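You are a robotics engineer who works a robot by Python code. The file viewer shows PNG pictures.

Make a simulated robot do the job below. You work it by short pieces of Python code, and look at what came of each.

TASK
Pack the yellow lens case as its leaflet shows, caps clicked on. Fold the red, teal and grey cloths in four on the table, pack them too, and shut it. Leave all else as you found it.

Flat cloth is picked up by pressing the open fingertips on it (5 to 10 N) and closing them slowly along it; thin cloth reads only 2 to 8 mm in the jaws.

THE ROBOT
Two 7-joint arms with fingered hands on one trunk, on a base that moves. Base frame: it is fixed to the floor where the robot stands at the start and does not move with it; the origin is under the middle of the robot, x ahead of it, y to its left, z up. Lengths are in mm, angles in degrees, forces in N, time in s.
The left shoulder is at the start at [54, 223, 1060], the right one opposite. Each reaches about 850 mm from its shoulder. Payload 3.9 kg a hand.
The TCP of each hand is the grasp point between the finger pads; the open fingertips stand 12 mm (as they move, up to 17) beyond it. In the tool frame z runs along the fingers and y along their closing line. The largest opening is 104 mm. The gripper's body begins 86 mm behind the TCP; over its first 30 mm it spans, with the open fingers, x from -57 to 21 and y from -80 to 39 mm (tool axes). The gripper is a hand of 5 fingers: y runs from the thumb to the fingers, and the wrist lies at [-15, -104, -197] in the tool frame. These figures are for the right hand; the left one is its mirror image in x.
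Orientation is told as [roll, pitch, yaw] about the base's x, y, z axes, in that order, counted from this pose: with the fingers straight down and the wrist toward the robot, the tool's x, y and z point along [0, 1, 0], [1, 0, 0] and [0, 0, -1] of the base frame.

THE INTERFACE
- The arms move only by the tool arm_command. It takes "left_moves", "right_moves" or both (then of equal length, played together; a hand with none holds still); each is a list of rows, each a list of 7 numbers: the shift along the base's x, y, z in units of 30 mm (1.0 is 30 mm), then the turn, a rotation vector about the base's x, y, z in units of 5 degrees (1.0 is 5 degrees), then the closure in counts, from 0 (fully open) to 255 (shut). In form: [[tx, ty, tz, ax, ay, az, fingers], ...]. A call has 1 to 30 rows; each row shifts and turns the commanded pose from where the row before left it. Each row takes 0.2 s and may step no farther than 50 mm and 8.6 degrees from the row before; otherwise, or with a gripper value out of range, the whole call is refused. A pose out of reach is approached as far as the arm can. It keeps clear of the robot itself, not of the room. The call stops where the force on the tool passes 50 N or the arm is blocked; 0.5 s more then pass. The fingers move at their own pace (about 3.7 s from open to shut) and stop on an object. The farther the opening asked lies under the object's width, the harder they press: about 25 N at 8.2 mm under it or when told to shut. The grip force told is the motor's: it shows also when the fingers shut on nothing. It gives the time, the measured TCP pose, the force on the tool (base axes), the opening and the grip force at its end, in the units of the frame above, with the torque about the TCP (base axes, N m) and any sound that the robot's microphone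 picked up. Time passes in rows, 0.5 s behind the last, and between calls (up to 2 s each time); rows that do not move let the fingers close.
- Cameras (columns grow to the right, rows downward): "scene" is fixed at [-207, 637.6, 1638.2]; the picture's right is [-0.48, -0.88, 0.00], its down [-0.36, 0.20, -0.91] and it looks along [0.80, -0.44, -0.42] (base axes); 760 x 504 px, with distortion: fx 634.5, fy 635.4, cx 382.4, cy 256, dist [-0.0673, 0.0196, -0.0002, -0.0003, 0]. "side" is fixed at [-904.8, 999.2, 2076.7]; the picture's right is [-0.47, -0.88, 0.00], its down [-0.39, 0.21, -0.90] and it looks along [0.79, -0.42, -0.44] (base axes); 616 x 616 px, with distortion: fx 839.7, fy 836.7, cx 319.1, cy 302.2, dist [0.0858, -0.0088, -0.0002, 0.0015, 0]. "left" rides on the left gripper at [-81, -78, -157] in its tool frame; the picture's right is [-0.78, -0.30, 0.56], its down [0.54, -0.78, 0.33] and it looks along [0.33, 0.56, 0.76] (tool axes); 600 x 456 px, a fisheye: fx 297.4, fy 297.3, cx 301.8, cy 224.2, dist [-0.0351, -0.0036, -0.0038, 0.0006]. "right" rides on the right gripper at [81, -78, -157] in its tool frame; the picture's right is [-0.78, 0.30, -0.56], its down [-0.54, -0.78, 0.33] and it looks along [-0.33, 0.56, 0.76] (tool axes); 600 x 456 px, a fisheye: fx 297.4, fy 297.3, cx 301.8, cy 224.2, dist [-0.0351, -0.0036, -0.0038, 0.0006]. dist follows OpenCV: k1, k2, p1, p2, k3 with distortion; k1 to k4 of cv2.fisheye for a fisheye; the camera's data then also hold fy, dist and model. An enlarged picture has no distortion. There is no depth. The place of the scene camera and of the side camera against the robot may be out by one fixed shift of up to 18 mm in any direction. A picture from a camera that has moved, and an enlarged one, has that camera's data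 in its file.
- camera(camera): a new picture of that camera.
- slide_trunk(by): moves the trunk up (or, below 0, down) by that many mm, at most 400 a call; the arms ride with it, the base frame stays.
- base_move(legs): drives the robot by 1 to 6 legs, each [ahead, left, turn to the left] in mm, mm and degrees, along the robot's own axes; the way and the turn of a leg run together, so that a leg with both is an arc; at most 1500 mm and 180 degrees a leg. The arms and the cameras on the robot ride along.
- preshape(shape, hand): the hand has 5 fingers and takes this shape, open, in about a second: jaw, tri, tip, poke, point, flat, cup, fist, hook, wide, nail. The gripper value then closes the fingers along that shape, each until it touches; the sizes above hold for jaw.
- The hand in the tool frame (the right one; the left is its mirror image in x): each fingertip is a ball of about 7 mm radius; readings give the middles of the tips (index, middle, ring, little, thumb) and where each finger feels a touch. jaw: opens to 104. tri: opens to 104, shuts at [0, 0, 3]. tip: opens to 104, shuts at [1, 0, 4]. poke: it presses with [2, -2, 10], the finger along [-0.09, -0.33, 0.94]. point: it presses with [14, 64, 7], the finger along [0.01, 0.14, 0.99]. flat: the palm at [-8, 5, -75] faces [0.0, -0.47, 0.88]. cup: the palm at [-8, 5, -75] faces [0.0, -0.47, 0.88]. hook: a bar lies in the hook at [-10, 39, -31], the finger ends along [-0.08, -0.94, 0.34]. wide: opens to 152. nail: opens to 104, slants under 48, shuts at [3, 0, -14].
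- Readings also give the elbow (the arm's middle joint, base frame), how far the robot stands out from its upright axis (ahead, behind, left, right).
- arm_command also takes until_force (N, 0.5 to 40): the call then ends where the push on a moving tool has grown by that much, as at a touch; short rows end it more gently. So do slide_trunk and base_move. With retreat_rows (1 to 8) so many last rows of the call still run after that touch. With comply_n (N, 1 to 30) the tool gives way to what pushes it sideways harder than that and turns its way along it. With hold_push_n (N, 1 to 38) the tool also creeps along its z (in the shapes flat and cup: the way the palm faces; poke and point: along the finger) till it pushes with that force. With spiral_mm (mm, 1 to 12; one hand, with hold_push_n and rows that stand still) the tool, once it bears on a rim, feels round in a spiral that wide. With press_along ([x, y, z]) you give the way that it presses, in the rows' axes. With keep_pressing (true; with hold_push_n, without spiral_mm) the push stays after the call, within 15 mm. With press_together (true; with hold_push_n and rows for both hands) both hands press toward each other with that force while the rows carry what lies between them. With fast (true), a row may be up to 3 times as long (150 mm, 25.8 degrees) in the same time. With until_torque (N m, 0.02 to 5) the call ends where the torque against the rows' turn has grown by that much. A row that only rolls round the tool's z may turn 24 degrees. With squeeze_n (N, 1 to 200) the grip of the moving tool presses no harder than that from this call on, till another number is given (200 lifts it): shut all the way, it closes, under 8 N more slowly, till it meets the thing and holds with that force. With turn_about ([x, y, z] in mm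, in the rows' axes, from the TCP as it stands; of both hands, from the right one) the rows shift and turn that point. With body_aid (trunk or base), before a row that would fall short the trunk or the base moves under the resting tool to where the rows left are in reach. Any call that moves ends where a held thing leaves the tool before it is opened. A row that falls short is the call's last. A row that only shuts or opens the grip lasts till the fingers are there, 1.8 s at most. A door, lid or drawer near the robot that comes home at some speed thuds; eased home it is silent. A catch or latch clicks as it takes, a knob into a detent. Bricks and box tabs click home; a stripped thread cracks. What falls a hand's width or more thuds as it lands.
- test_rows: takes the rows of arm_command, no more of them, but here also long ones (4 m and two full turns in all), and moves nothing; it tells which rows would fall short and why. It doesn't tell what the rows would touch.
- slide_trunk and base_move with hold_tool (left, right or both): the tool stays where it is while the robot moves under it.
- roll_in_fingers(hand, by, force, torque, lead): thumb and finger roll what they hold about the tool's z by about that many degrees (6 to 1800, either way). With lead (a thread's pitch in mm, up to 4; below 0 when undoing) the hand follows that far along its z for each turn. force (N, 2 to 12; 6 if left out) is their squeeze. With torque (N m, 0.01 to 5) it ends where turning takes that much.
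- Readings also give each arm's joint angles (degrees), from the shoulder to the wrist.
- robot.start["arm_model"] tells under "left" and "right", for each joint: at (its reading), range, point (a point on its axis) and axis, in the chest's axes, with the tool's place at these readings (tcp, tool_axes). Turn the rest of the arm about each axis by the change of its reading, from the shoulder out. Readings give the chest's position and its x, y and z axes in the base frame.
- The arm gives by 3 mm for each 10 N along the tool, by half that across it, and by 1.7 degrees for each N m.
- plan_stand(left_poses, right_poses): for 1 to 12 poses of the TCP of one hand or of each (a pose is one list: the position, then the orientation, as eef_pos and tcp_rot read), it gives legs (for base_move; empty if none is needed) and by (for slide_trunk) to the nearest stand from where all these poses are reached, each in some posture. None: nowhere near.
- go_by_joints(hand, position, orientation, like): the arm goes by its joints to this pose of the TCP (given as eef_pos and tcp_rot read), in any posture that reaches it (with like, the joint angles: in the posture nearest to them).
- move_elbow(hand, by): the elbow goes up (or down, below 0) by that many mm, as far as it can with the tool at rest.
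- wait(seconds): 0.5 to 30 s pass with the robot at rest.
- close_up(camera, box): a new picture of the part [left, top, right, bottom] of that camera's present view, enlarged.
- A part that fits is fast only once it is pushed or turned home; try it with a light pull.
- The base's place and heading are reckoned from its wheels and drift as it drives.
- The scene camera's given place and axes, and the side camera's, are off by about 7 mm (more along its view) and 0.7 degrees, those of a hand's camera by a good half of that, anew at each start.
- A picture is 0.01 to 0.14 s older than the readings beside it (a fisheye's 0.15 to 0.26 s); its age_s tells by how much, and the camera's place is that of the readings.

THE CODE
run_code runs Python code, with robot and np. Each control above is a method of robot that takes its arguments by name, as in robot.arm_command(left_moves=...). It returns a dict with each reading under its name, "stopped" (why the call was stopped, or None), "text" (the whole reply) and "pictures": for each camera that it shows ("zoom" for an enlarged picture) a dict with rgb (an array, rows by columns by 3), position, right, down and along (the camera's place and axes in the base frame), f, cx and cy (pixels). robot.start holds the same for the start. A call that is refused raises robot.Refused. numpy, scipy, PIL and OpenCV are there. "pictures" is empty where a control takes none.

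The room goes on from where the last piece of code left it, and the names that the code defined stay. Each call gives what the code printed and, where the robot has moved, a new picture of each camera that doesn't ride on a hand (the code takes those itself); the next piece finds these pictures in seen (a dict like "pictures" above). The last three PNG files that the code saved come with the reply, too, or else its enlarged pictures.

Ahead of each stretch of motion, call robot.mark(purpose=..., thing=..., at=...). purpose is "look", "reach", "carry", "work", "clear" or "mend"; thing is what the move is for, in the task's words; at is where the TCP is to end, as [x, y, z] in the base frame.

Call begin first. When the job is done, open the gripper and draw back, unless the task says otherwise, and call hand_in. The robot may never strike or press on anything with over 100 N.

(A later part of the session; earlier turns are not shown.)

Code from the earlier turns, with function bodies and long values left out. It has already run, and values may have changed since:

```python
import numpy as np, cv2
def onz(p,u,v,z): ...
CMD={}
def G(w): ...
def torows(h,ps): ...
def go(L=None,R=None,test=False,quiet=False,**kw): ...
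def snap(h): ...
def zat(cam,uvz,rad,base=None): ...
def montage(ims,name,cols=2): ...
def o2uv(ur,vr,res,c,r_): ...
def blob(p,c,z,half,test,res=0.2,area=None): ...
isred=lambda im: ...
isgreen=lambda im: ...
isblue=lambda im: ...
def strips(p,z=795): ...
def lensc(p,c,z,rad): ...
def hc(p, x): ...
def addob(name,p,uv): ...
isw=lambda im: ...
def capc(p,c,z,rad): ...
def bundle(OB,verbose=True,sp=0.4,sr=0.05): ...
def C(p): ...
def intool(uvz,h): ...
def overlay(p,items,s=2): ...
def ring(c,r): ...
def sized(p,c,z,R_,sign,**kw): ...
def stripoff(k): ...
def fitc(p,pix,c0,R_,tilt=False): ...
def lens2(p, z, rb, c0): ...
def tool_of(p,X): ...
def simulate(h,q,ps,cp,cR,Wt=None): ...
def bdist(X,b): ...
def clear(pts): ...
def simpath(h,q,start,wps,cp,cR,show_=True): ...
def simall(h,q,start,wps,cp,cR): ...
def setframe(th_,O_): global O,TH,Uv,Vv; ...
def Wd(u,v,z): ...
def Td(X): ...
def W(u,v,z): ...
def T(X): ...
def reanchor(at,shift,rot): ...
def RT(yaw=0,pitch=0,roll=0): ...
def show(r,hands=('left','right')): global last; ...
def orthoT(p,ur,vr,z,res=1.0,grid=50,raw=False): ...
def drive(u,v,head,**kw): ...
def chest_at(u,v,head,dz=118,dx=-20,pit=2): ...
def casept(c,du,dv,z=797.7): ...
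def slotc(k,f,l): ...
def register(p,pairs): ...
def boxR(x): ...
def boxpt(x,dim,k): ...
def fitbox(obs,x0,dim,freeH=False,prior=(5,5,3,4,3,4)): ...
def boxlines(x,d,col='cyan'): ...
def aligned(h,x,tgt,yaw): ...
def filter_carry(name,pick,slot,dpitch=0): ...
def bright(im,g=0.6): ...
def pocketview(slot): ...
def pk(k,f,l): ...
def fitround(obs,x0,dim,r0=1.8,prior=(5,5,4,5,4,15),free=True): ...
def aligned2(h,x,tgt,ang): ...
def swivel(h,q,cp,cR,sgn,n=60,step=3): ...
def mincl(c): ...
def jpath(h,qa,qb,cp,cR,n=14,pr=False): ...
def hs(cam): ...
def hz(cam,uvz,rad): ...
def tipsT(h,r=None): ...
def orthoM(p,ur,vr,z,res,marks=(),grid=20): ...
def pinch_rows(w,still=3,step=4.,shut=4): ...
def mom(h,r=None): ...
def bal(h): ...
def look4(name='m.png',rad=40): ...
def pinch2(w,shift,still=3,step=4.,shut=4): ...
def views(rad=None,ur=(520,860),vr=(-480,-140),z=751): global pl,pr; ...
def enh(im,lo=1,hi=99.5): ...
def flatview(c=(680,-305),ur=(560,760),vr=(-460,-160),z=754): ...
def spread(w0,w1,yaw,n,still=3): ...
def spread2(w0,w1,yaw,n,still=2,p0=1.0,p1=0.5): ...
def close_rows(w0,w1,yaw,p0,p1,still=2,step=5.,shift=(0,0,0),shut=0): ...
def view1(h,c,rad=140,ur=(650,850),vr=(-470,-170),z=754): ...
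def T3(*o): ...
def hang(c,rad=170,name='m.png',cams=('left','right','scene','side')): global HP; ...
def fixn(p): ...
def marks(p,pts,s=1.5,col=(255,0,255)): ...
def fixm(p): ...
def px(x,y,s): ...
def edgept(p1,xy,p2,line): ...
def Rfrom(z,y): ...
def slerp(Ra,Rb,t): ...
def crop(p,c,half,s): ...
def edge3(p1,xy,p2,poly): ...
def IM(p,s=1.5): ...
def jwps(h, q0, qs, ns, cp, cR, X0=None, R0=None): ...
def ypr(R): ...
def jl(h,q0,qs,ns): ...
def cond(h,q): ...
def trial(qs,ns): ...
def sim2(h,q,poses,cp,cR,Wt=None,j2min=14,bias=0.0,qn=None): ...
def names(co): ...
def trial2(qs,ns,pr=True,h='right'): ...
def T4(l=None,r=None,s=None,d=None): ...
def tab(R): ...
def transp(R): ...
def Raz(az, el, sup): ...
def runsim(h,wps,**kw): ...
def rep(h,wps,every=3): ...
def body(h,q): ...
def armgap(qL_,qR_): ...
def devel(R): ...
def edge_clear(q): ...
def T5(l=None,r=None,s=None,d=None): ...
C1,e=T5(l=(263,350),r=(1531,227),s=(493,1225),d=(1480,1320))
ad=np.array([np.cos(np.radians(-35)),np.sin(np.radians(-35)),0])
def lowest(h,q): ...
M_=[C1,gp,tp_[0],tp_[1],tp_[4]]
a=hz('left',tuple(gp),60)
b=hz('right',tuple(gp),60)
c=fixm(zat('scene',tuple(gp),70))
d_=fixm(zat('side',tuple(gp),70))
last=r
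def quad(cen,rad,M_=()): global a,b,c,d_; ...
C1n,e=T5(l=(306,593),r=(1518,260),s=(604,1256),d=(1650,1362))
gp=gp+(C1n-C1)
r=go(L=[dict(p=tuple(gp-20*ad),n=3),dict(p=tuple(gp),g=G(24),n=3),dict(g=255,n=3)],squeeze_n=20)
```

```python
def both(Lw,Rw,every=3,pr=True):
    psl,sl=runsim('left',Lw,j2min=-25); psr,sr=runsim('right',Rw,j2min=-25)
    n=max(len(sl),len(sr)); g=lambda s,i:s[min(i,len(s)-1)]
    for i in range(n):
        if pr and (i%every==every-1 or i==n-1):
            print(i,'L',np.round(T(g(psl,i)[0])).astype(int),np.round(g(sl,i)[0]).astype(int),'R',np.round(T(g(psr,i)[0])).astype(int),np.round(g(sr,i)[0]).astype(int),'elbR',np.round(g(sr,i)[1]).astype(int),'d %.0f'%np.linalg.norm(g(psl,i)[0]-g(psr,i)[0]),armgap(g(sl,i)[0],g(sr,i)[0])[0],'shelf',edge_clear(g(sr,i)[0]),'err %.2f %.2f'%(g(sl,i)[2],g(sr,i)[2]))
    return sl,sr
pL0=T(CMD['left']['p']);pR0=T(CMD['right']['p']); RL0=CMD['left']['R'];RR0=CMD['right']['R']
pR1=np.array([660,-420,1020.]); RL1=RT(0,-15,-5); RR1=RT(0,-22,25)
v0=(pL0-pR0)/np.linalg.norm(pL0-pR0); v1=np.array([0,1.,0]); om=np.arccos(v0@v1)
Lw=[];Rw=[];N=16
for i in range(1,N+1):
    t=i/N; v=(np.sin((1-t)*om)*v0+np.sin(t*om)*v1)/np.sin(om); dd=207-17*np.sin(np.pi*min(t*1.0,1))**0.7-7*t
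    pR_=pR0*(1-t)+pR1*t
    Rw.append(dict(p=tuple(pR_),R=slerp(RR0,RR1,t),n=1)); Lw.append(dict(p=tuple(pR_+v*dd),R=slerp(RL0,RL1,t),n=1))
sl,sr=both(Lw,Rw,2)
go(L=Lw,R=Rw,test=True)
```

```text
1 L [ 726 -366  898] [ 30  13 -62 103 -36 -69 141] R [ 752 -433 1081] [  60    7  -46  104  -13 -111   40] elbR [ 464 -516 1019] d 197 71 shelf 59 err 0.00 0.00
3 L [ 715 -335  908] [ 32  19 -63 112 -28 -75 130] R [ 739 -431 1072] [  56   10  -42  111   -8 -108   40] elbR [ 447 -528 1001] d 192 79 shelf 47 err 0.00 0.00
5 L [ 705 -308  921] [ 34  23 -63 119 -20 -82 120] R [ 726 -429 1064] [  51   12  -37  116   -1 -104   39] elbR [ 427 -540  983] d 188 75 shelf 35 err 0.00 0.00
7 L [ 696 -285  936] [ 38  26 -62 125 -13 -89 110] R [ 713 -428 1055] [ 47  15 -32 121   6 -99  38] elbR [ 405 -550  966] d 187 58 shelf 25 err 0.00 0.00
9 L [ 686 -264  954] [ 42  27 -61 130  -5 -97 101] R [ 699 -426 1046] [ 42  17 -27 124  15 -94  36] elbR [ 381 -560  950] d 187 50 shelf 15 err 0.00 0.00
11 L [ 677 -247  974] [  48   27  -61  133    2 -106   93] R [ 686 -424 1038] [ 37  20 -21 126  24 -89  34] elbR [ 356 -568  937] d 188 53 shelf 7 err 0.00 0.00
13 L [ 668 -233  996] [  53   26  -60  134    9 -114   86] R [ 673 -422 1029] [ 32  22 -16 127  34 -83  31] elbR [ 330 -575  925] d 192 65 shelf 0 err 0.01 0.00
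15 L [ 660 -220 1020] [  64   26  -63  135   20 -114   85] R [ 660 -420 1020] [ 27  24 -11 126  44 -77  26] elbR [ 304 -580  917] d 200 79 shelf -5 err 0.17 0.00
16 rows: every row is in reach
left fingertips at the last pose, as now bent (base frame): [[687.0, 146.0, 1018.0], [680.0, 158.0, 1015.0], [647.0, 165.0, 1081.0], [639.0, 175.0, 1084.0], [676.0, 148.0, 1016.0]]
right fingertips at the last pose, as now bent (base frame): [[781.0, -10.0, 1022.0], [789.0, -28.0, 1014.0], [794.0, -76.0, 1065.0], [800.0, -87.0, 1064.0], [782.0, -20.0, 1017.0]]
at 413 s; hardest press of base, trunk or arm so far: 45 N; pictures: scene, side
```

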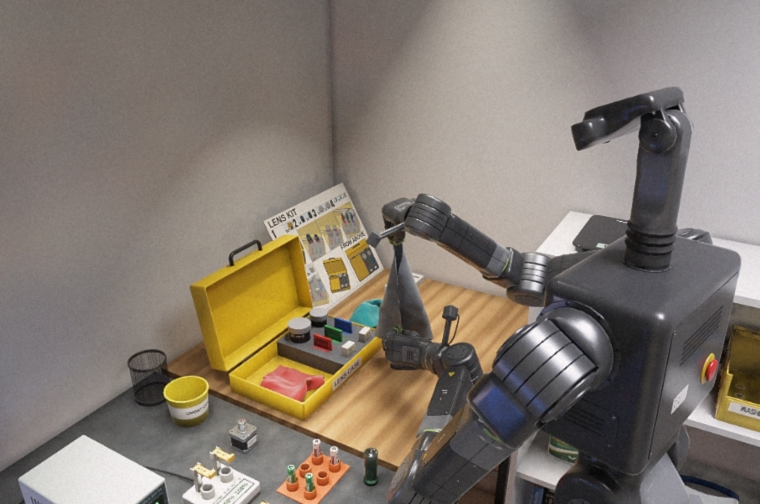

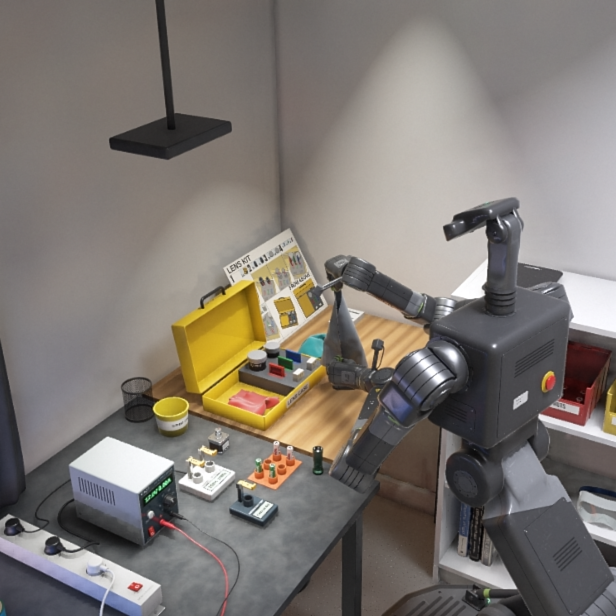

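```python
def stretch(pR1,RL1,RR1,N=16,d1=200):
    v0=(pL0-pR0)/np.linalg.norm(pL0-pR0); v1=np.array([0,1.,0]); om=np.arccos(v0@v1); Lw=[];Rw=[]
    for i in range(1,N+1):
        t=i/N; v=(np.sin((1-t)*om)*v0+np.sin(t*om)*v1)/np.sin(om); dd=207-17*np.sin(np.pi*t)**0.7+(d1-207)*t if t<1 else d1
        pR_=pR0*(1-t)+np.array(pR1,float)*t
        Rw.append(dict(p=tuple(pR_),R=slerp(RR0,RR1,t),n=1)); Lw.append(dict(p=tuple(pR_+v*dd),R=slerp(RL0,RL1,t),n=1))
    return Lw,Rw
for pR1,l_,r_ in [((670,-412,1010),(0,-22,-18),(-8,-22,10)),((670,-412,1010),(-5,-20,-22),(-10,-20,15)),((690,-412,1010),(0,-20,-15),(-8,-20,12))]:
    print(pR1,l_,r_)
    Lw,Rw=stretch(pR1,RT(*l_),RT(*r_))
    for U_,z_,pt in [(645,985,-20),(720,925,-15),(800,868,-15),(730,835,-25),(680,775,-30)]:
        Lw.append(dict(p=(U_,pR1[1]+200,z_),R=RT(l_[0],pt,l_[2]),n=4)); Rw.append(dict(p=(U_,pR1[1],z_),R=RT(r_[0],pt,r_[2]),n=4))
    sl,sr=both(Lw,Rw,4)
```

```text
(670, -412, 1010) (0, -22, -18) (-8, -22, 10)
3 L [ 718 -333  905] [ 30  20 -63 111 -32 -71 135] R [ 741 -429 1070] [  57    8  -45  108  -12 -110   41] elbR [ 453 -522 1007] d 192 76 shelf 53 err 0.00 0.00
7 L [ 701 -281  931] [ 35  30 -64 125 -20 -80 117] R [ 718 -424 1050] [  50   13  -40  118   -4 -105   40] elbR [ 422 -539  977] d 186 65 shelf 36 err 0.00 0.00
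11 L [ 685 -241  966] [ 42  36 -63 135  -7 -90 102] R [ 694 -418 1030] [ 42  17 -34 125   5 -98  40] elbR [ 383 -556  950] d 188 44 shelf 19 err 0.00 0.00
15 L [ 670 -212 1010] [  53   37  -61  141    8 -102   87] R [ 670 -412 1010] [ 34  22 -28 130  16 -88  38] elbR [ 338 -573  929] d 200 57 shelf 2 err 0.00 0.00
19 L [ 645 -212  985] [  49   36  -64  143    5 -104   89] R [ 645 -412  985] [ 29  24 -28 134  16 -88  39] elbR [ 310 -577  918] d 200 57 shelf -2 err 0.01 0.00
23 L [ 720 -212  925] [ 47  41 -62 127  10 -84  88] R [ 720 -412  925] [ 32  19 -31 113  16 -77  35] elbR [ 338 -557  920] d 200 60 shelf 18 err 0.00 0.00
27 L [ 800 -212  868] [ 47  39 -63 107   9 -66  85] R [ 800 -412  868] [ 37  13 -34  90  14 -62  32] elbR [ 372 -531  928] d 200 60 shelf 44 err 0.00 0.00
31 L [ 730 -212  835] [ 34  39 -68 116 -17 -70  96] R [ 730 -412  835] [ 19  19 -33 105   1 -50  37] elbR [ 275 -540  887] d 200 56 shelf 35 err 0.00 0.00
35 L [ 680 -212  775] [ 24  37 -73 112 -38 -69 105] R [ 680 -412  775] [  4  20 -30 105 -11 -34  41] elbR [ 199 -523  870] d 200 55 shelf 52 err 0.00 0.00
(670, -412, 1010) (-5, -20, -22) (-10, -20, 15)
3 L [ 718 -333  905] [ 30  21 -63 111 -32 -69 136] R [ 741 -429 1070] [  57    8  -44  108  -11 -110   41] elbR [ 453 -521 1006] d 192 83 shelf 54 err 0.00 0.00
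7 L [ 701 -281  931] [ 35  33 -64 125 -18 -74 120] R [ 718 -424 1050] [  50   12  -38  118   -3 -105   41] elbR [ 421 -537  974] d 186 76 shelf 38 err 0.00 0.00
11 L [ 685 -241  966] [ 44  41 -64 135  -2 -80 105] R [ 694 -418 1030] [ 41  16 -31 125   7 -98  40] elbR [ 382 -552  946] d 188 68 shelf 23 err 0.00 0.00
15 L [ 670 -212 1010] [ 55  45 -61 142  16 -89  90] R [ 670 -412 1010] [ 32  20 -24 129  20 -88  38] elbR [ 335 -565  923] d 200 92 shelf 10 err 0.00 0.00
19 L [ 645 -212  985] [ 51  45 -65 143   9 -91  93] R [ 645 -412  985] [ 26  23 -24 134  18 -85  39] elbR [ 299 -569  908] d 200 90 shelf 6 err 0.04 0.00
23 L [ 720 -212  925] [ 49  47 -65 127  14 -72  90] R [ 720 -412  925] [ 30  18 -27 113  17 -75  35] elbR [ 329 -550  911] d 200 93 shelf 25 err 0.00 0.00
27 L [ 800 -212  868] [ 49  43 -66 107  14 -55  86] R [ 800 -412  868] [ 35  12 -30  90  16 -60  31] elbR [ 365 -525  921] d 200 93 shelf 50 err 0.00 0.00
31 L [ 730 -212  835] [ 34  44 -67 116 -16 -58  98] R [ 730 -412  835] [ 17  18 -29 105   5 -47  35] elbR [ 267 -531  881] d 200 91 shelf 44 err 0.00 0.00
35 L [ 680 -212  775] [ 22  41 -70 112 -39 -57 108] R [ 680 -412  775] [  3  18 -26 105  -5 -31  37] elbR [ 193 -514  867] d 200 90 shelf 61 err 0.00 0.00
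(690, -412, 1010) (0, -20, -15) (-8, -20, 12)
3 L [ 723 -333  905] [ 31  20 -63 110 -30 -71 134] R [ 746 -429 1070] [  58    8  -45  107  -11 -109   41] elbR [ 455 -520 1008] d 192 76 shelf 55 err 0.00 0.00
7 L [ 711 -281  931] [ 36  30 -63 123 -16 -80 116] R [ 728 -424 1050] [  51   12  -39  115   -3 -104   40] elbR [ 426 -536  979] d 186 64 shelf 39 err 0.00 0.00
11 L [ 700 -241  966] [ 45  35 -62 132  -2 -91 100] R [ 709 -418 1030] [ 43  16 -33 121   7 -96  39] elbR [ 391 -551  953] d 188 42 shelf 24 err 0.00 0.00
15 L [ 690 -212 1010] [  56   36  -60  136   13 -103   85] R [ 690 -412 1010] [ 36  20 -26 125  19 -87  36] elbR [ 351 -565  932] d 200 54 shelf 10 err 0.00 0.00
19 L [ 645 -212  985] [  52   34  -66  142    5 -108   89] R [ 645 -412  985] [ 27  23 -25 133  17 -86  38] elbR [ 305 -573  913] d 200 54 shelf 2 err 0.00 0.00
23 L [ 720 -212  925] [ 49  39 -63 126  10 -88  87] R [ 720 -412  925] [ 31  19 -29 113  17 -76  34] elbR [ 334 -554  916] d 200 56 shelf 21 err 0.00 0.00
27 L [ 800 -212  868] [ 49  38 -64 107   9 -70  85] R [ 800 -412  868] [ 36  13 -32  89  16 -61  30] elbR [ 369 -528  925] d 200 56 shelf 47 err 0.00 0.00
31 L [ 730 -212  835] [ 37  38 -70 116 -16 -74  95] R [ 730 -412  835] [ 18  18 -30 105   4 -49  34] elbR [ 272 -535  884] d 200 53 shelf 40 err 0.00 0.00
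35 L [ 680 -212  775] [ 27  36 -77 112 -36 -74 104] R [ 680 -412  775] [  4  19 -28 105  -7 -32  37] elbR [ 196 -519  868] d 200 51 shelf 56 err 0.00 0.00
at 413 s; hardest press of base, trunk or arm so far: 45 N; pictures: none, as the robot has not moved
```

```python
l_=(-5,-20,-20); r_=(-10,-20,15)
Lw,Rw=stretch((672,-412,1012),RT(*l_),RT(*r_),N=18)
robot.mark(purpose='work',thing='grey cloth',at=[float(x) for x in W(672,-312,1012)])
go(L=Lw,R=Rw,test=True)
r=go(L=Lw,R=Rw)
quad((680,-312,900),150)
```

```text
18 rows: every row is in reach
left fingertips at the last pose, as now bent (base frame): [[692.0, 157.0, 1012.0], [688.0, 171.0, 1006.0], [646.0, 194.0, 1061.0], [639.0, 205.0, 1061.0], [683.0, 161.0, 1007.0]]
right fingertips at the last pose, as now bent (base frame): [[789.0, 5.0, 1013.0], [793.0, -15.0, 1009.0], [785.0, -54.0, 1066.0], [789.0, -66.0, 1067.0], [788.0, -5.0, 1010.0]]
t 417.7 stopped: 
L UVz [ 671.3 -211.8 1012.1] ypr [ -4.9 -19.9 -20.1] F [-0.2  0.6 -0.7] w 0.0 gf 20.5 elb [ 568.  163. 1042.] q [ 56.  43. -61. 141.  17. -93.  89.]
R UVz [ 671.  -412.6 1014. ] ypr [-10.  -20.1  15. ] F [0.3 0.4 0.6] w 0.0 gf 20.0 elb [ 338. -563.  924.] q [ 33.  20. -23. 129.  20. -89.  38.]
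  > hardest press of base, trunk or arm so far: 45 N
  > stops so far: 1
at 419 s; hardest press of base, trunk or arm so far: 45 N; pictures: scene, side, m.png
```

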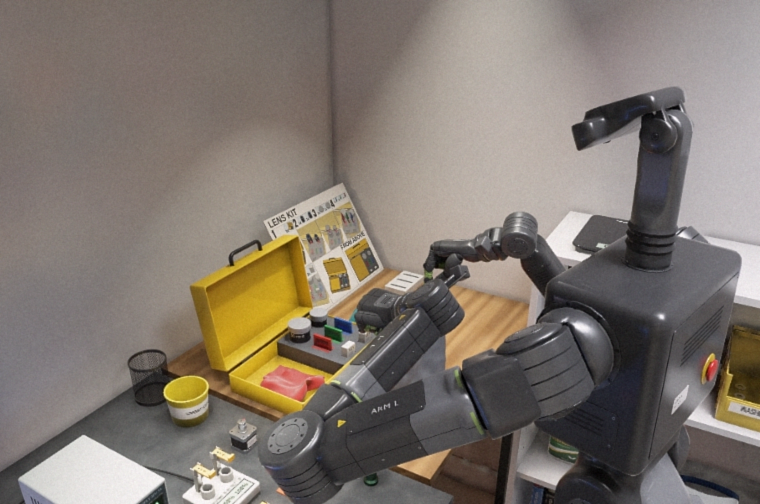

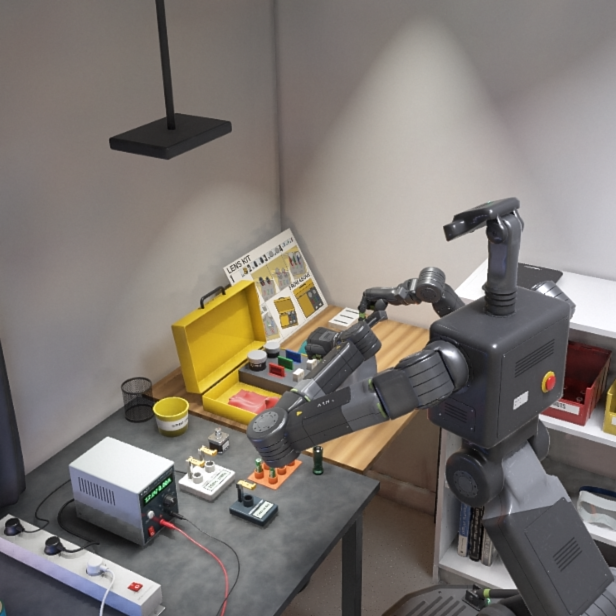

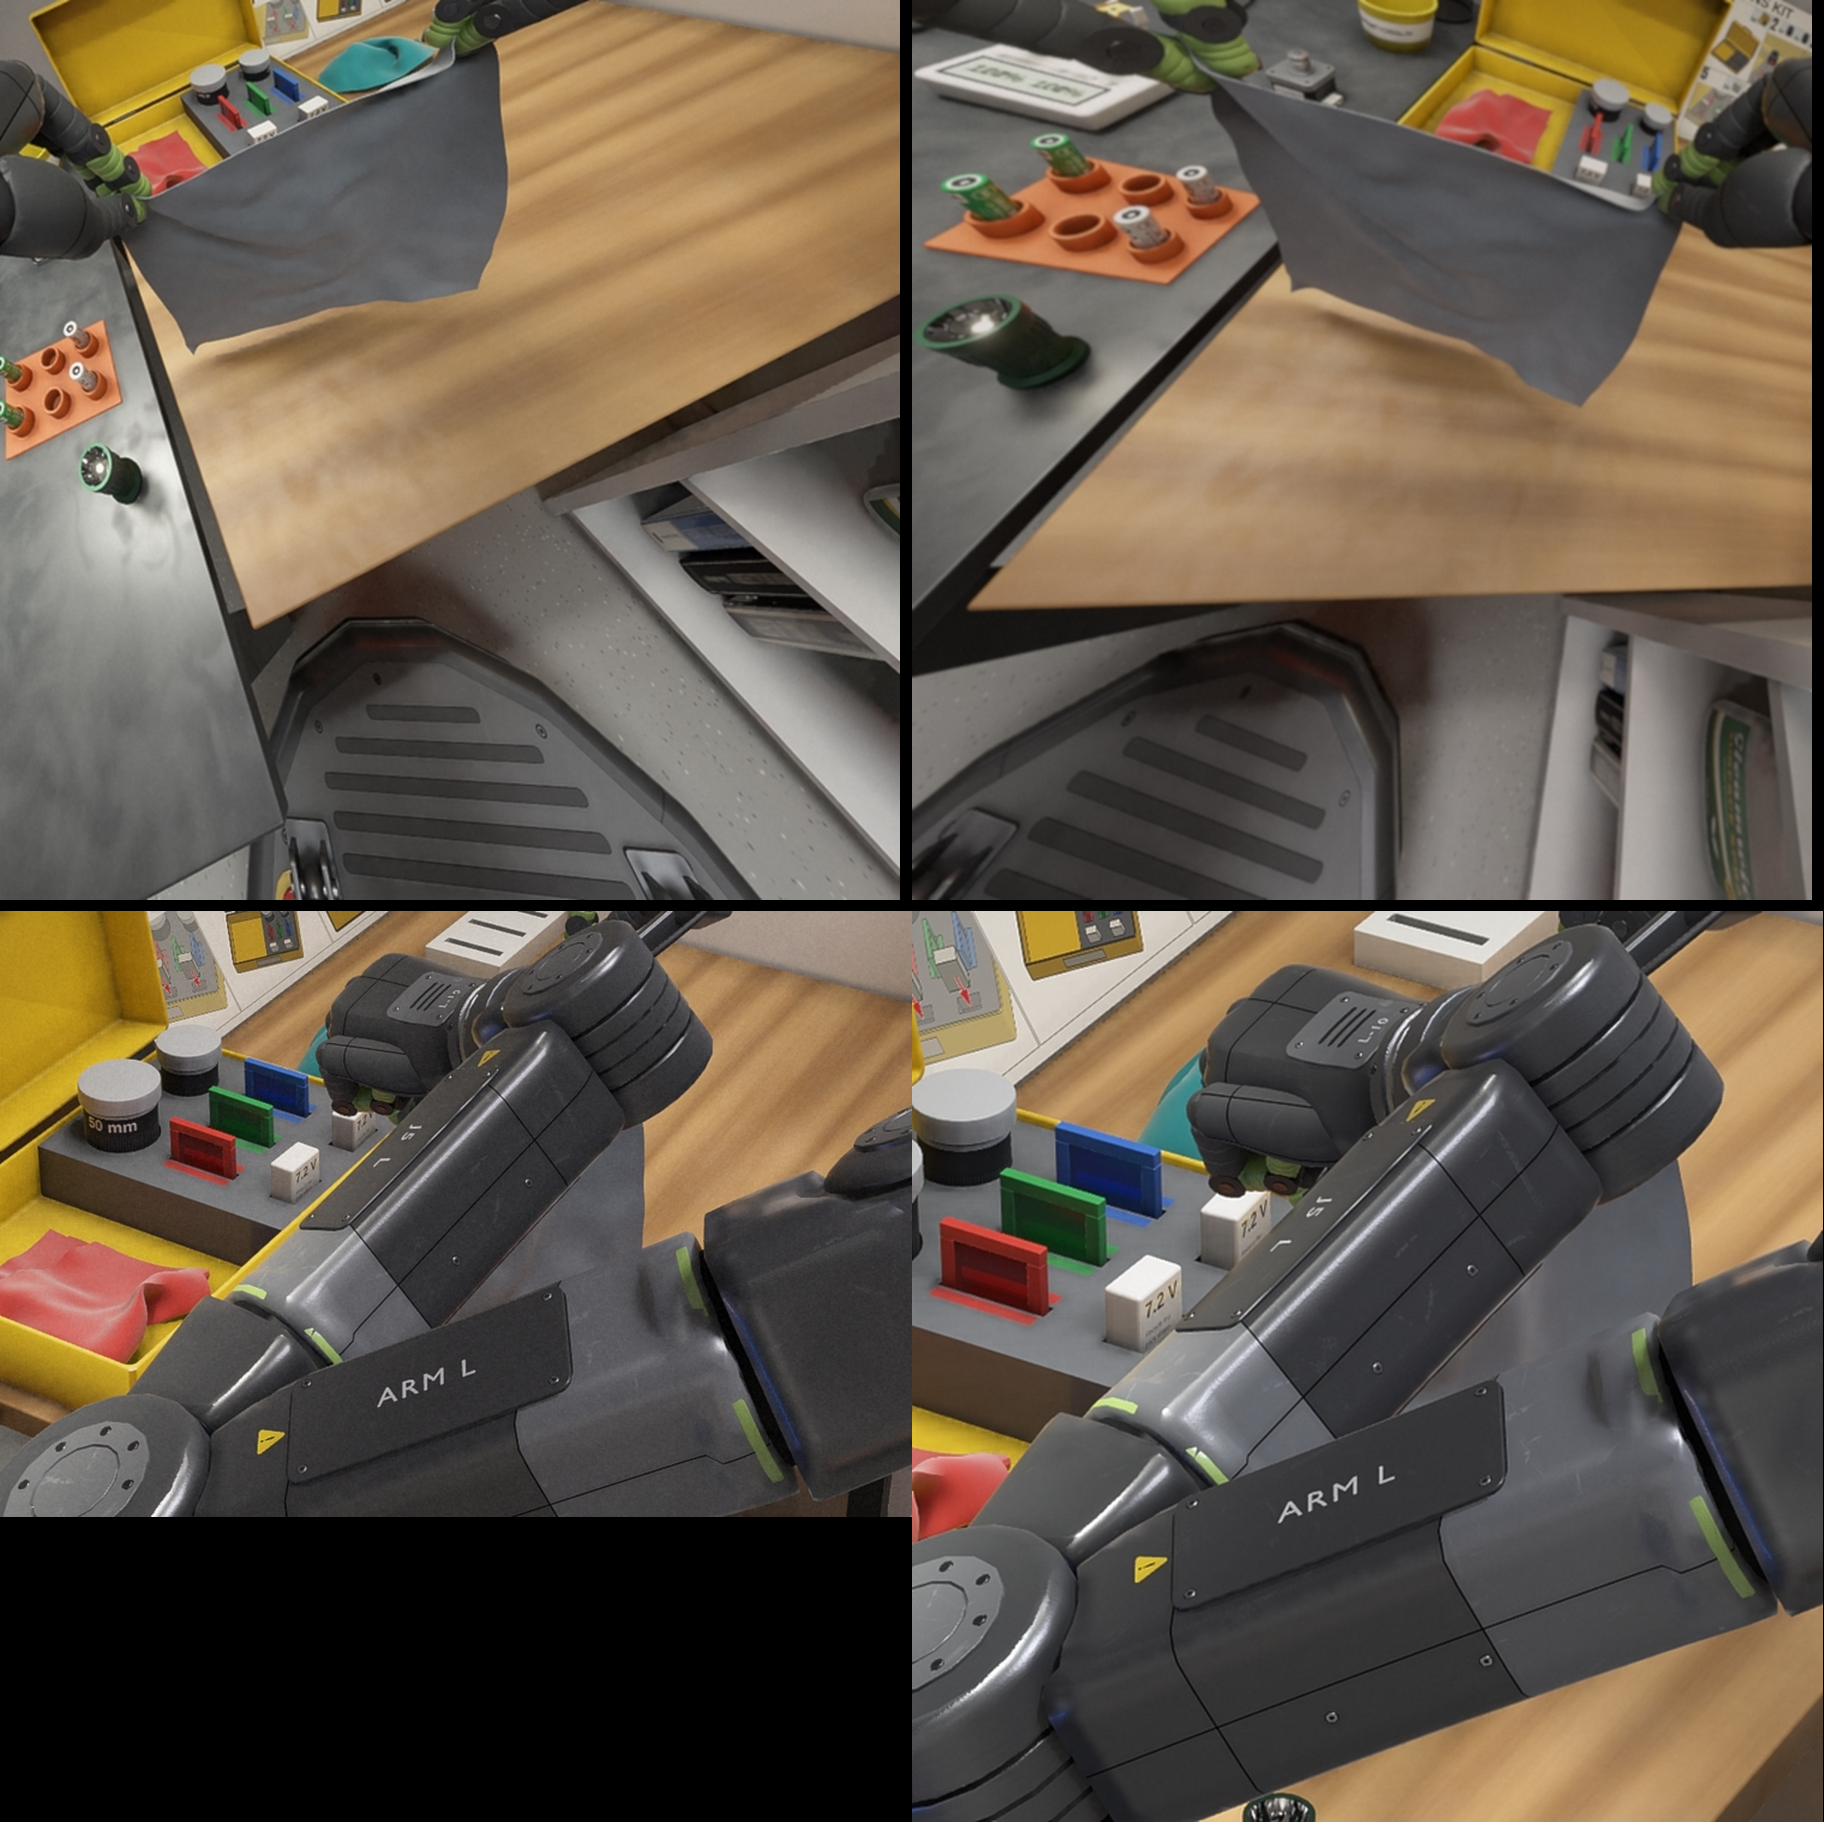

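```python
print('BL',T5(l=(194,353),r=(1291,290)),'BR',T5(l=(478,289),r=(1582,406)))
print('mid',edge3(a,px(340,310,1.5),b,[px(x-912,y,1.5) for x,y in [(1291,290),(1335,288),(1360,305),(1420,325),(1500,360),(1545,395),(1582,406)]]))
```

```text
BL (array([ 680.3, -195. ,  783.9]), [0.9, 0.9]) BR (array([ 632.1, -431.6,  780.4]), [1.3, 1.3])
mid (array([ 672.3, -339.4,  743.9]), 0.1)
at 419 s; hardest press of base, trunk or arm so far: 45 N; pictures: none, as the robot has not moved
```

```python
VR=-415.; SP=201.
def pair(lst,l_=l_,r_=r_):
    Lw=[];Rw=[]
    for U_,z_,pt,n in lst:
        Lw.append(dict(p=(U_,VR+SP,z_),R=RT(l_[0],pt,l_[2]),n=n)); Rw.append(dict(p=(U_,VR,z_),R=RT(r_[0],pt,r_[2]),n=n))
    return Lw,Rw
Lw,Rw=pair([(654,994,-20,3),(668,974,-19,2),(720,926,-15,4),(765,888,-13,3),(800,862,-13,3)])
both(Lw,Rw,3)
robot.mark(purpose='work',thing='grey cloth',at=[float(x) for x in W(800,-314,862)])
go(L=Lw,R=Rw,test=True)
r=go(L=Lw,R=Rw)
quad((730,-314,780),130)
```

```text
2 L [ 654 -214  994] [ 53  42 -64 143  12 -93  90] R [ 654 -415  994] [ 28  22 -23 132  19 -86  38] elbR [ 311 -567  913] d 201 87 shelf 8 err 0.00 0.00
5 L [ 681 -214  962] [ 51  45 -65 136  11 -85  90] R [ 681 -415  962] [ 27  21 -25 124  18 -81  36] elbR [ 312 -559  909] d 201 87 shelf 16 err 0.00 0.00
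8 L [ 720 -214  926] [ 50  45 -65 126  14 -75  88] R [ 720 -415  926] [ 30  18 -27 113  18 -75  34] elbR [ 328 -549  911] d 201 88 shelf 26 err 0.00 0.00
11 L [ 765 -214  888] [ 50  44 -65 114  16 -65  86] R [ 765 -415  888] [ 33  15 -28  99  18 -68  32] elbR [ 350 -535  917] d 201 88 shelf 40 err 0.00 0.00
14 L [ 800 -214  862] [ 50  42 -66 105  16 -58  84] R [ 800 -415  862] [ 36  12 -29  88  18 -61  30] elbR [ 368 -523  923] d 201 88 shelf 52 err 0.00 0.00
15 rows: every row is in reach
left fingertips at the last pose, as now bent (base frame): [[801.0, 223.0, 861.0], [797.0, 236.0, 855.0], [761.0, 263.0, 913.0], [754.0, 274.0, 914.0], [792.0, 227.0, 858.0]]
right fingertips at the last pose, as now bent (base frame): [[899.0, 69.0, 863.0], [903.0, 50.0, 859.0], [901.0, 14.0, 918.0], [905.0, 2.0, 920.0], [897.0, 60.0, 860.0]]
t 422.2 stopped: 
L UVz [ 799.9 -213.4  861.7] ypr [ -4.8 -12.8 -20. ] F [-0.1  0.4 -0.2] w 0.0 gf 19.8 elb [ 552.  161. 1014.] q [ 49.  42. -65. 106.  16. -58.  83.]
R UVz [ 798.4 -415.   863.3] ypr [ -9.6 -13.1  15. ] F [0.5 0.4 1.1] w 0.0 gf 20.4 elb [ 366. -523.  922.] q [ 35.  12. -29.  89.  18. -61.  29.]
  > hardest press of base, trunk or arm so far: 45 N
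  > stops so far: 1
at 422 s; hardest press of base, trunk or arm so far: 45 N; pictures: scene, side, m.png
```

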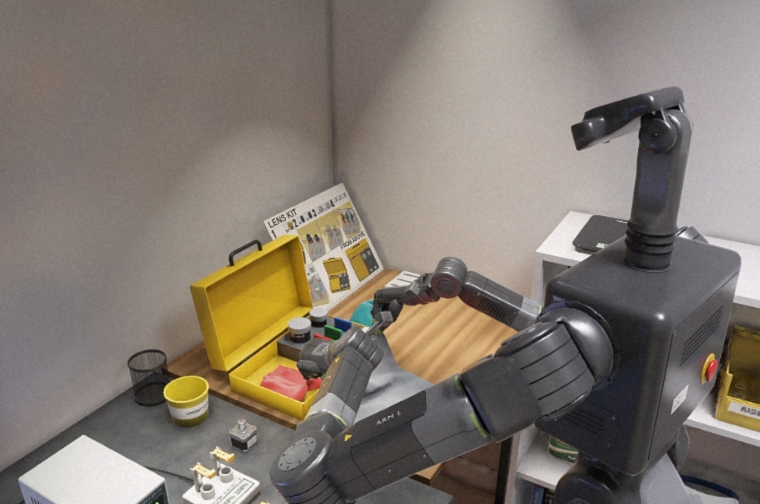

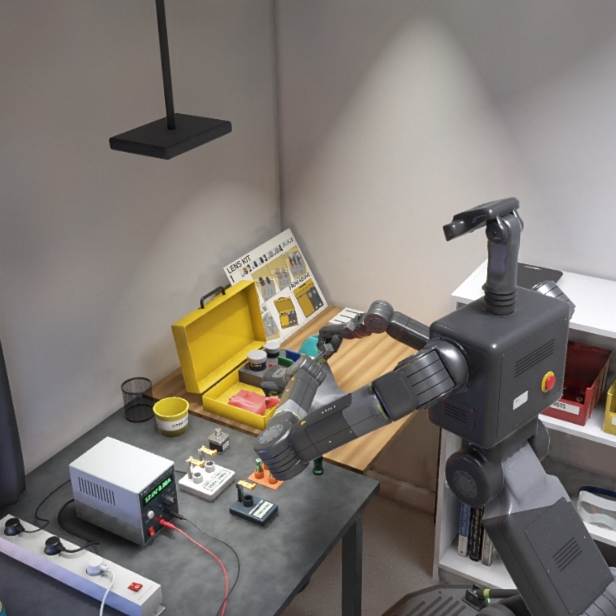

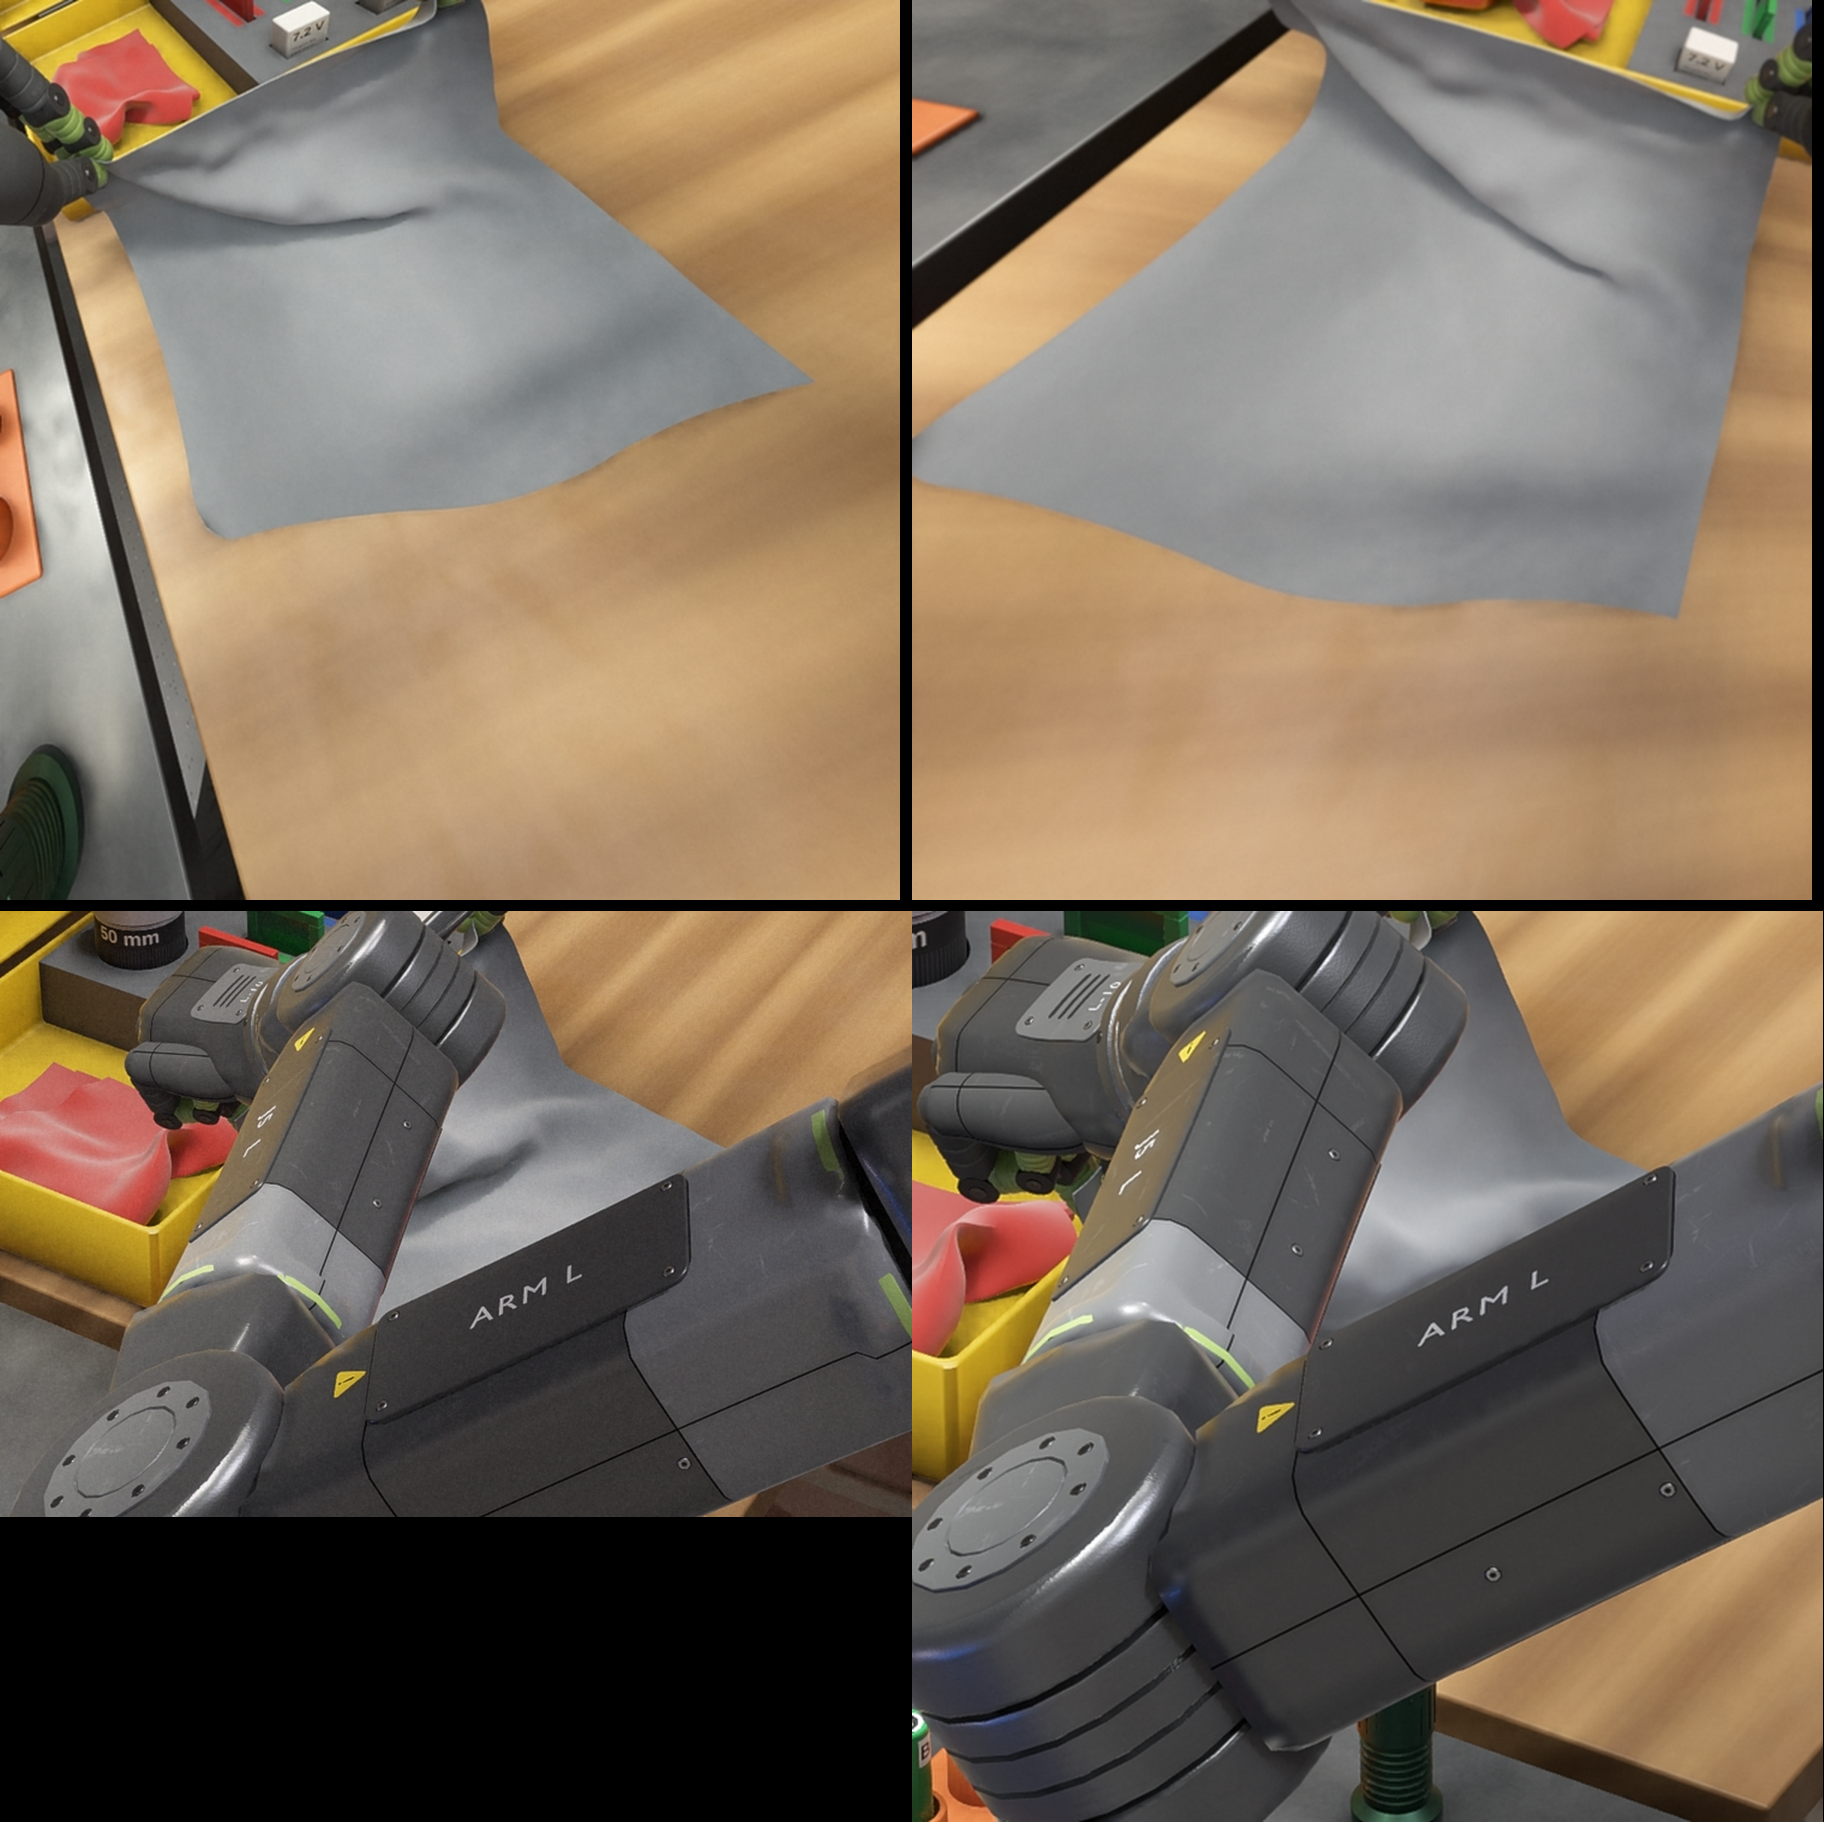

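```python
montage([orthoM(a,(600,830),(-470,-160),751,0.35),orthoM(b,(600,830),(-470,-160),751,0.35)],'m.png')
print('BR',T5(l=(815,381),r=(1679,618)))
print([np.round(T(onz(a,*px(x,y,1.5),751)),0) for x,y in [(200,515),(230,541),(350,515),(450,508),(560,480),(700,415),(815,381),(180,420),(150,290)]])
```

```text
BR (array([ 636.2, -435. ,  746.9]), [0.9, 0.9])
[array([ 675., -189.,  751.]), array([ 665., -198.,  751.]), array([ 657., -249.,  751.]), array([ 647., -286.,  751.]), array([ 642., -329.,  751.]), array([ 641., -390.,  751.]), array([ 636., -432.,  751.]), array([ 707., -196.,  751.]), array([ 770., -208.,  751.])]
at 422 s; hardest press of base, trunk or arm so far: 45 N; pictures: m.png
```

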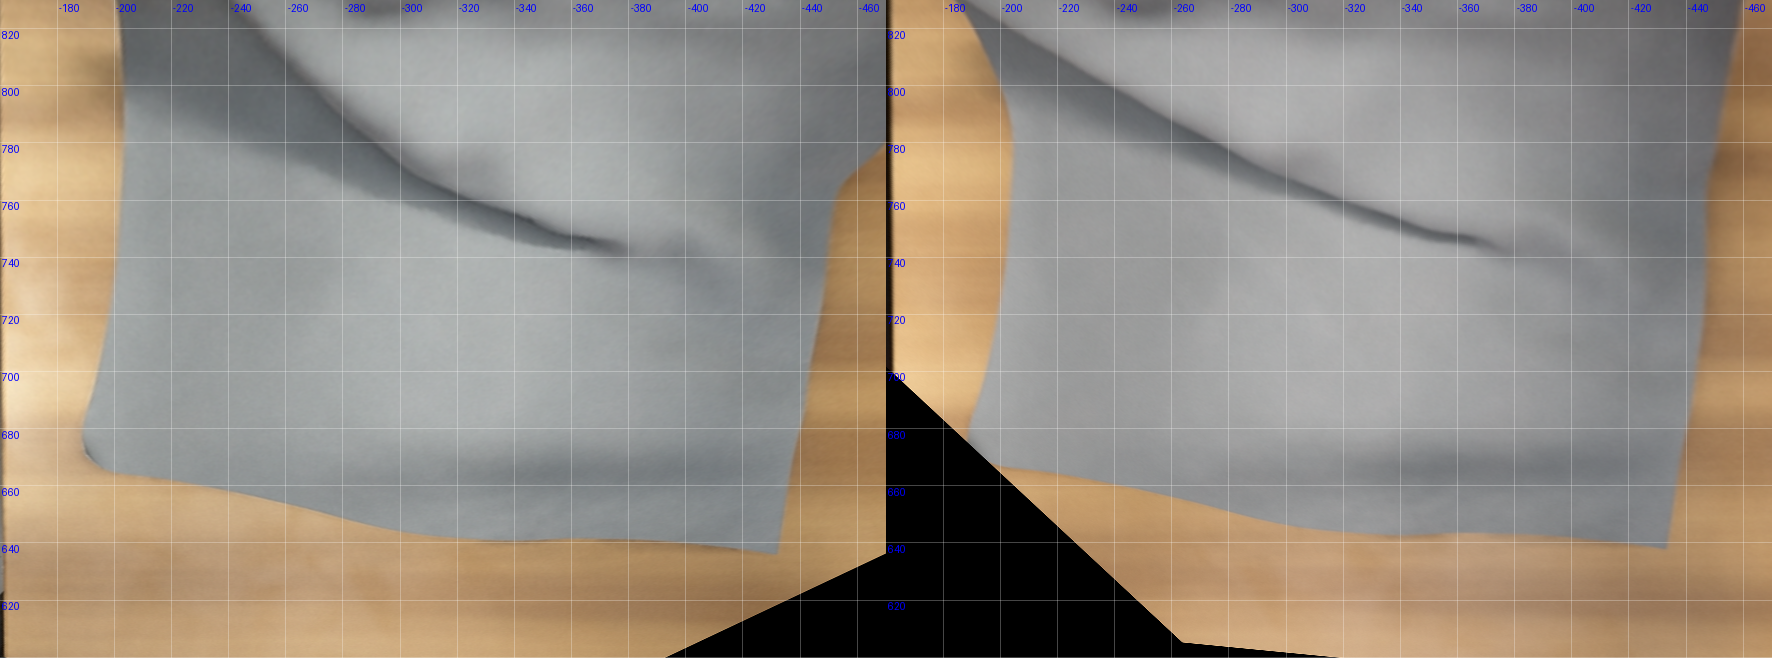

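```python
Lw=[dict(p=(772,-212,858),R=RT(-6,-20,-12),n=3),dict(p=(728,-211,834),R=RT(-7,-28,-6),n=3),dict(p=(694,-210,802),R=RT(-7,-33,-3),n=3),dict(p=(680,-210,779),R=RT(-7,-35,-3),n=3)]
Rw=[dict(p=(762,-414,858),R=RT(-9,-20,20),n=3),dict(p=(710,-413,834),R=RT(-8,-28,25),n=3),dict(p=(671,-412,802),R=RT(-7,-33,27),n=3),dict(p=(656,-412,779),R=RT(-7,-35,27),n=3)]
sl,sr=both(Lw,Rw,3); print(lowest('left',sl[-1][0]),lowest('right',sr[-1][0]),[round(cond('right',x[0]),2) for x in sr])
go(L=Lw,R=Rw,test=True)
```

```text
2 L [ 772 -212  858] [ 46  40 -69 112   1 -68  86] R [ 762 -414  858] [ 25  17 -27  98  20 -52  29] elbR [ 311 -536  898] d 202 83 shelf 39 err 0.00 0.00
5 L [ 728 -211  834] [ 40  38 -74 116 -19 -77  89] R [ 710 -413  834] [ 12  23 -25 105  23 -34  26] elbR [ 234 -552  884] d 203 85 shelf 23 err 0.00 0.00
8 L [ 694 -210  802] [ 34  35 -80 114 -33 -81  93] R [ 671 -412  802] [  4  27 -26 105  25 -19  23] elbR [ 185 -563  887] d 203 87 shelf 12 err 0.00 0.00
11 L [ 680 -210  779] [ 31  34 -82 111 -40 -81  97] R [ 656 -412  779] [  1  28 -27 102  25 -12  22] elbR [ 169 -561  887] d 203 87 shelf 14 err 0.00 0.00
(759, 'fing', (674, -208)) (758, 'fing', (650, -415)) [np.float64(0.41), np.float64(0.39), np.float64(0.38), np.float64(0.36), np.float64(0.34), np.float64(0.32), np.float64(0.31), np.float64(0.3), np.float64(0.29), np.float64(0.29), np.float64(0.29), np.float64(0.29)]
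12 rows: every row is in reach
left fingertips at the last pose, as now bent (base frame): [[698.0, 164.0, 777.0], [693.0, 178.0, 776.0], [643.0, 178.0, 829.0], [635.0, 188.0, 832.0], [689.0, 169.0, 773.0]]
right fingertips at the last pose, as now bent (base frame): [[774.0, -5.0, 782.0], [782.0, -21.0, 774.0], [772.0, -75.0, 817.0], [777.0, -87.0, 816.0], [775.0, -13.0, 777.0]]
at 422 s; hardest press of base, trunk or arm so far: 45 N; pictures: scene, side
```

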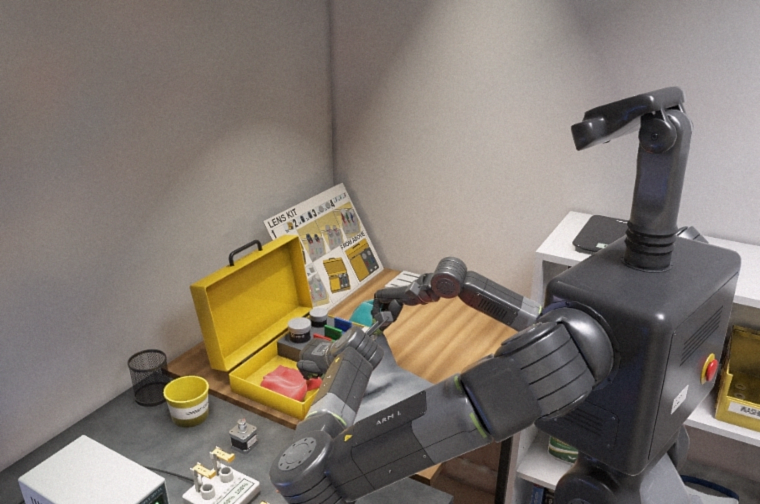

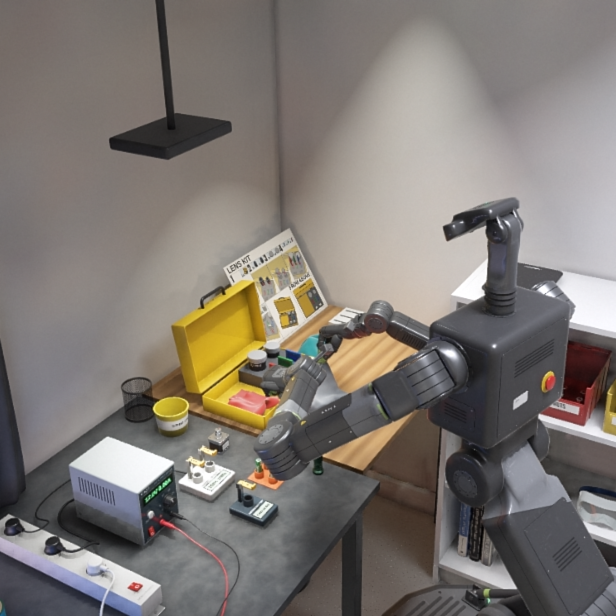

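```python
for w_,rl in zip(Rw,(18,21,22,22)):
    pass
Rw=[dict(p=(762,-414,858),R=RT(-9,-20,18),n=3),dict(p=(710,-413,834),R=RT(-8,-27,21),n=3),dict(p=(671,-412,802),R=RT(-8,-31,22),n=3),dict(p=(656,-412,779),R=RT(-8,-33,22),n=3)]
both(Lw,Rw,12)
robot.mark(purpose='work',thing='grey cloth',at=[float(x) for x in W(668,-311,779)])
r=go(L=Lw,R=Rw)
quad((700,-314,760),120)
montage([orthoM(a,(600,830),(-470,-160),754,0.35),orthoM(b,(600,830),(-470,-160),754,0.35)],'m2.png')
```

```text
11 L [ 680 -210  779] [ 31  34 -82 111 -40 -81  97] R [ 656 -412  779] [ -1  23 -24 106  12 -20  27] elbR [ 165 -534  876] d 203 69 shelf 41 err 0.00 0.00
t 425.9 stopped: 
L UVz [ 679.9 -209.8  778.9] ypr [ -6.9 -34.6  -3.1] F [-0.3  0.5 -0.4] w 0.0 gf 20.0 elb [492. 137. 937.] q [ 32.  34. -83. 111. -38. -82.  98.]
R UVz [ 654.8 -411.3  780.4] ypr [ -7.8 -33.   21.8] F [0.5 0.3 0.6] w 0.0 gf 20.0 elb [ 163. -533.  876.] q [ -2.  23. -24. 106.  13. -20.  26.]
  > hardest press of base, trunk or arm so far: 45 N
  > stops so far: 1
at 426 s; hardest press of base, trunk or arm so far: 45 N; pictures: scene, side, m.png, m2.png
```

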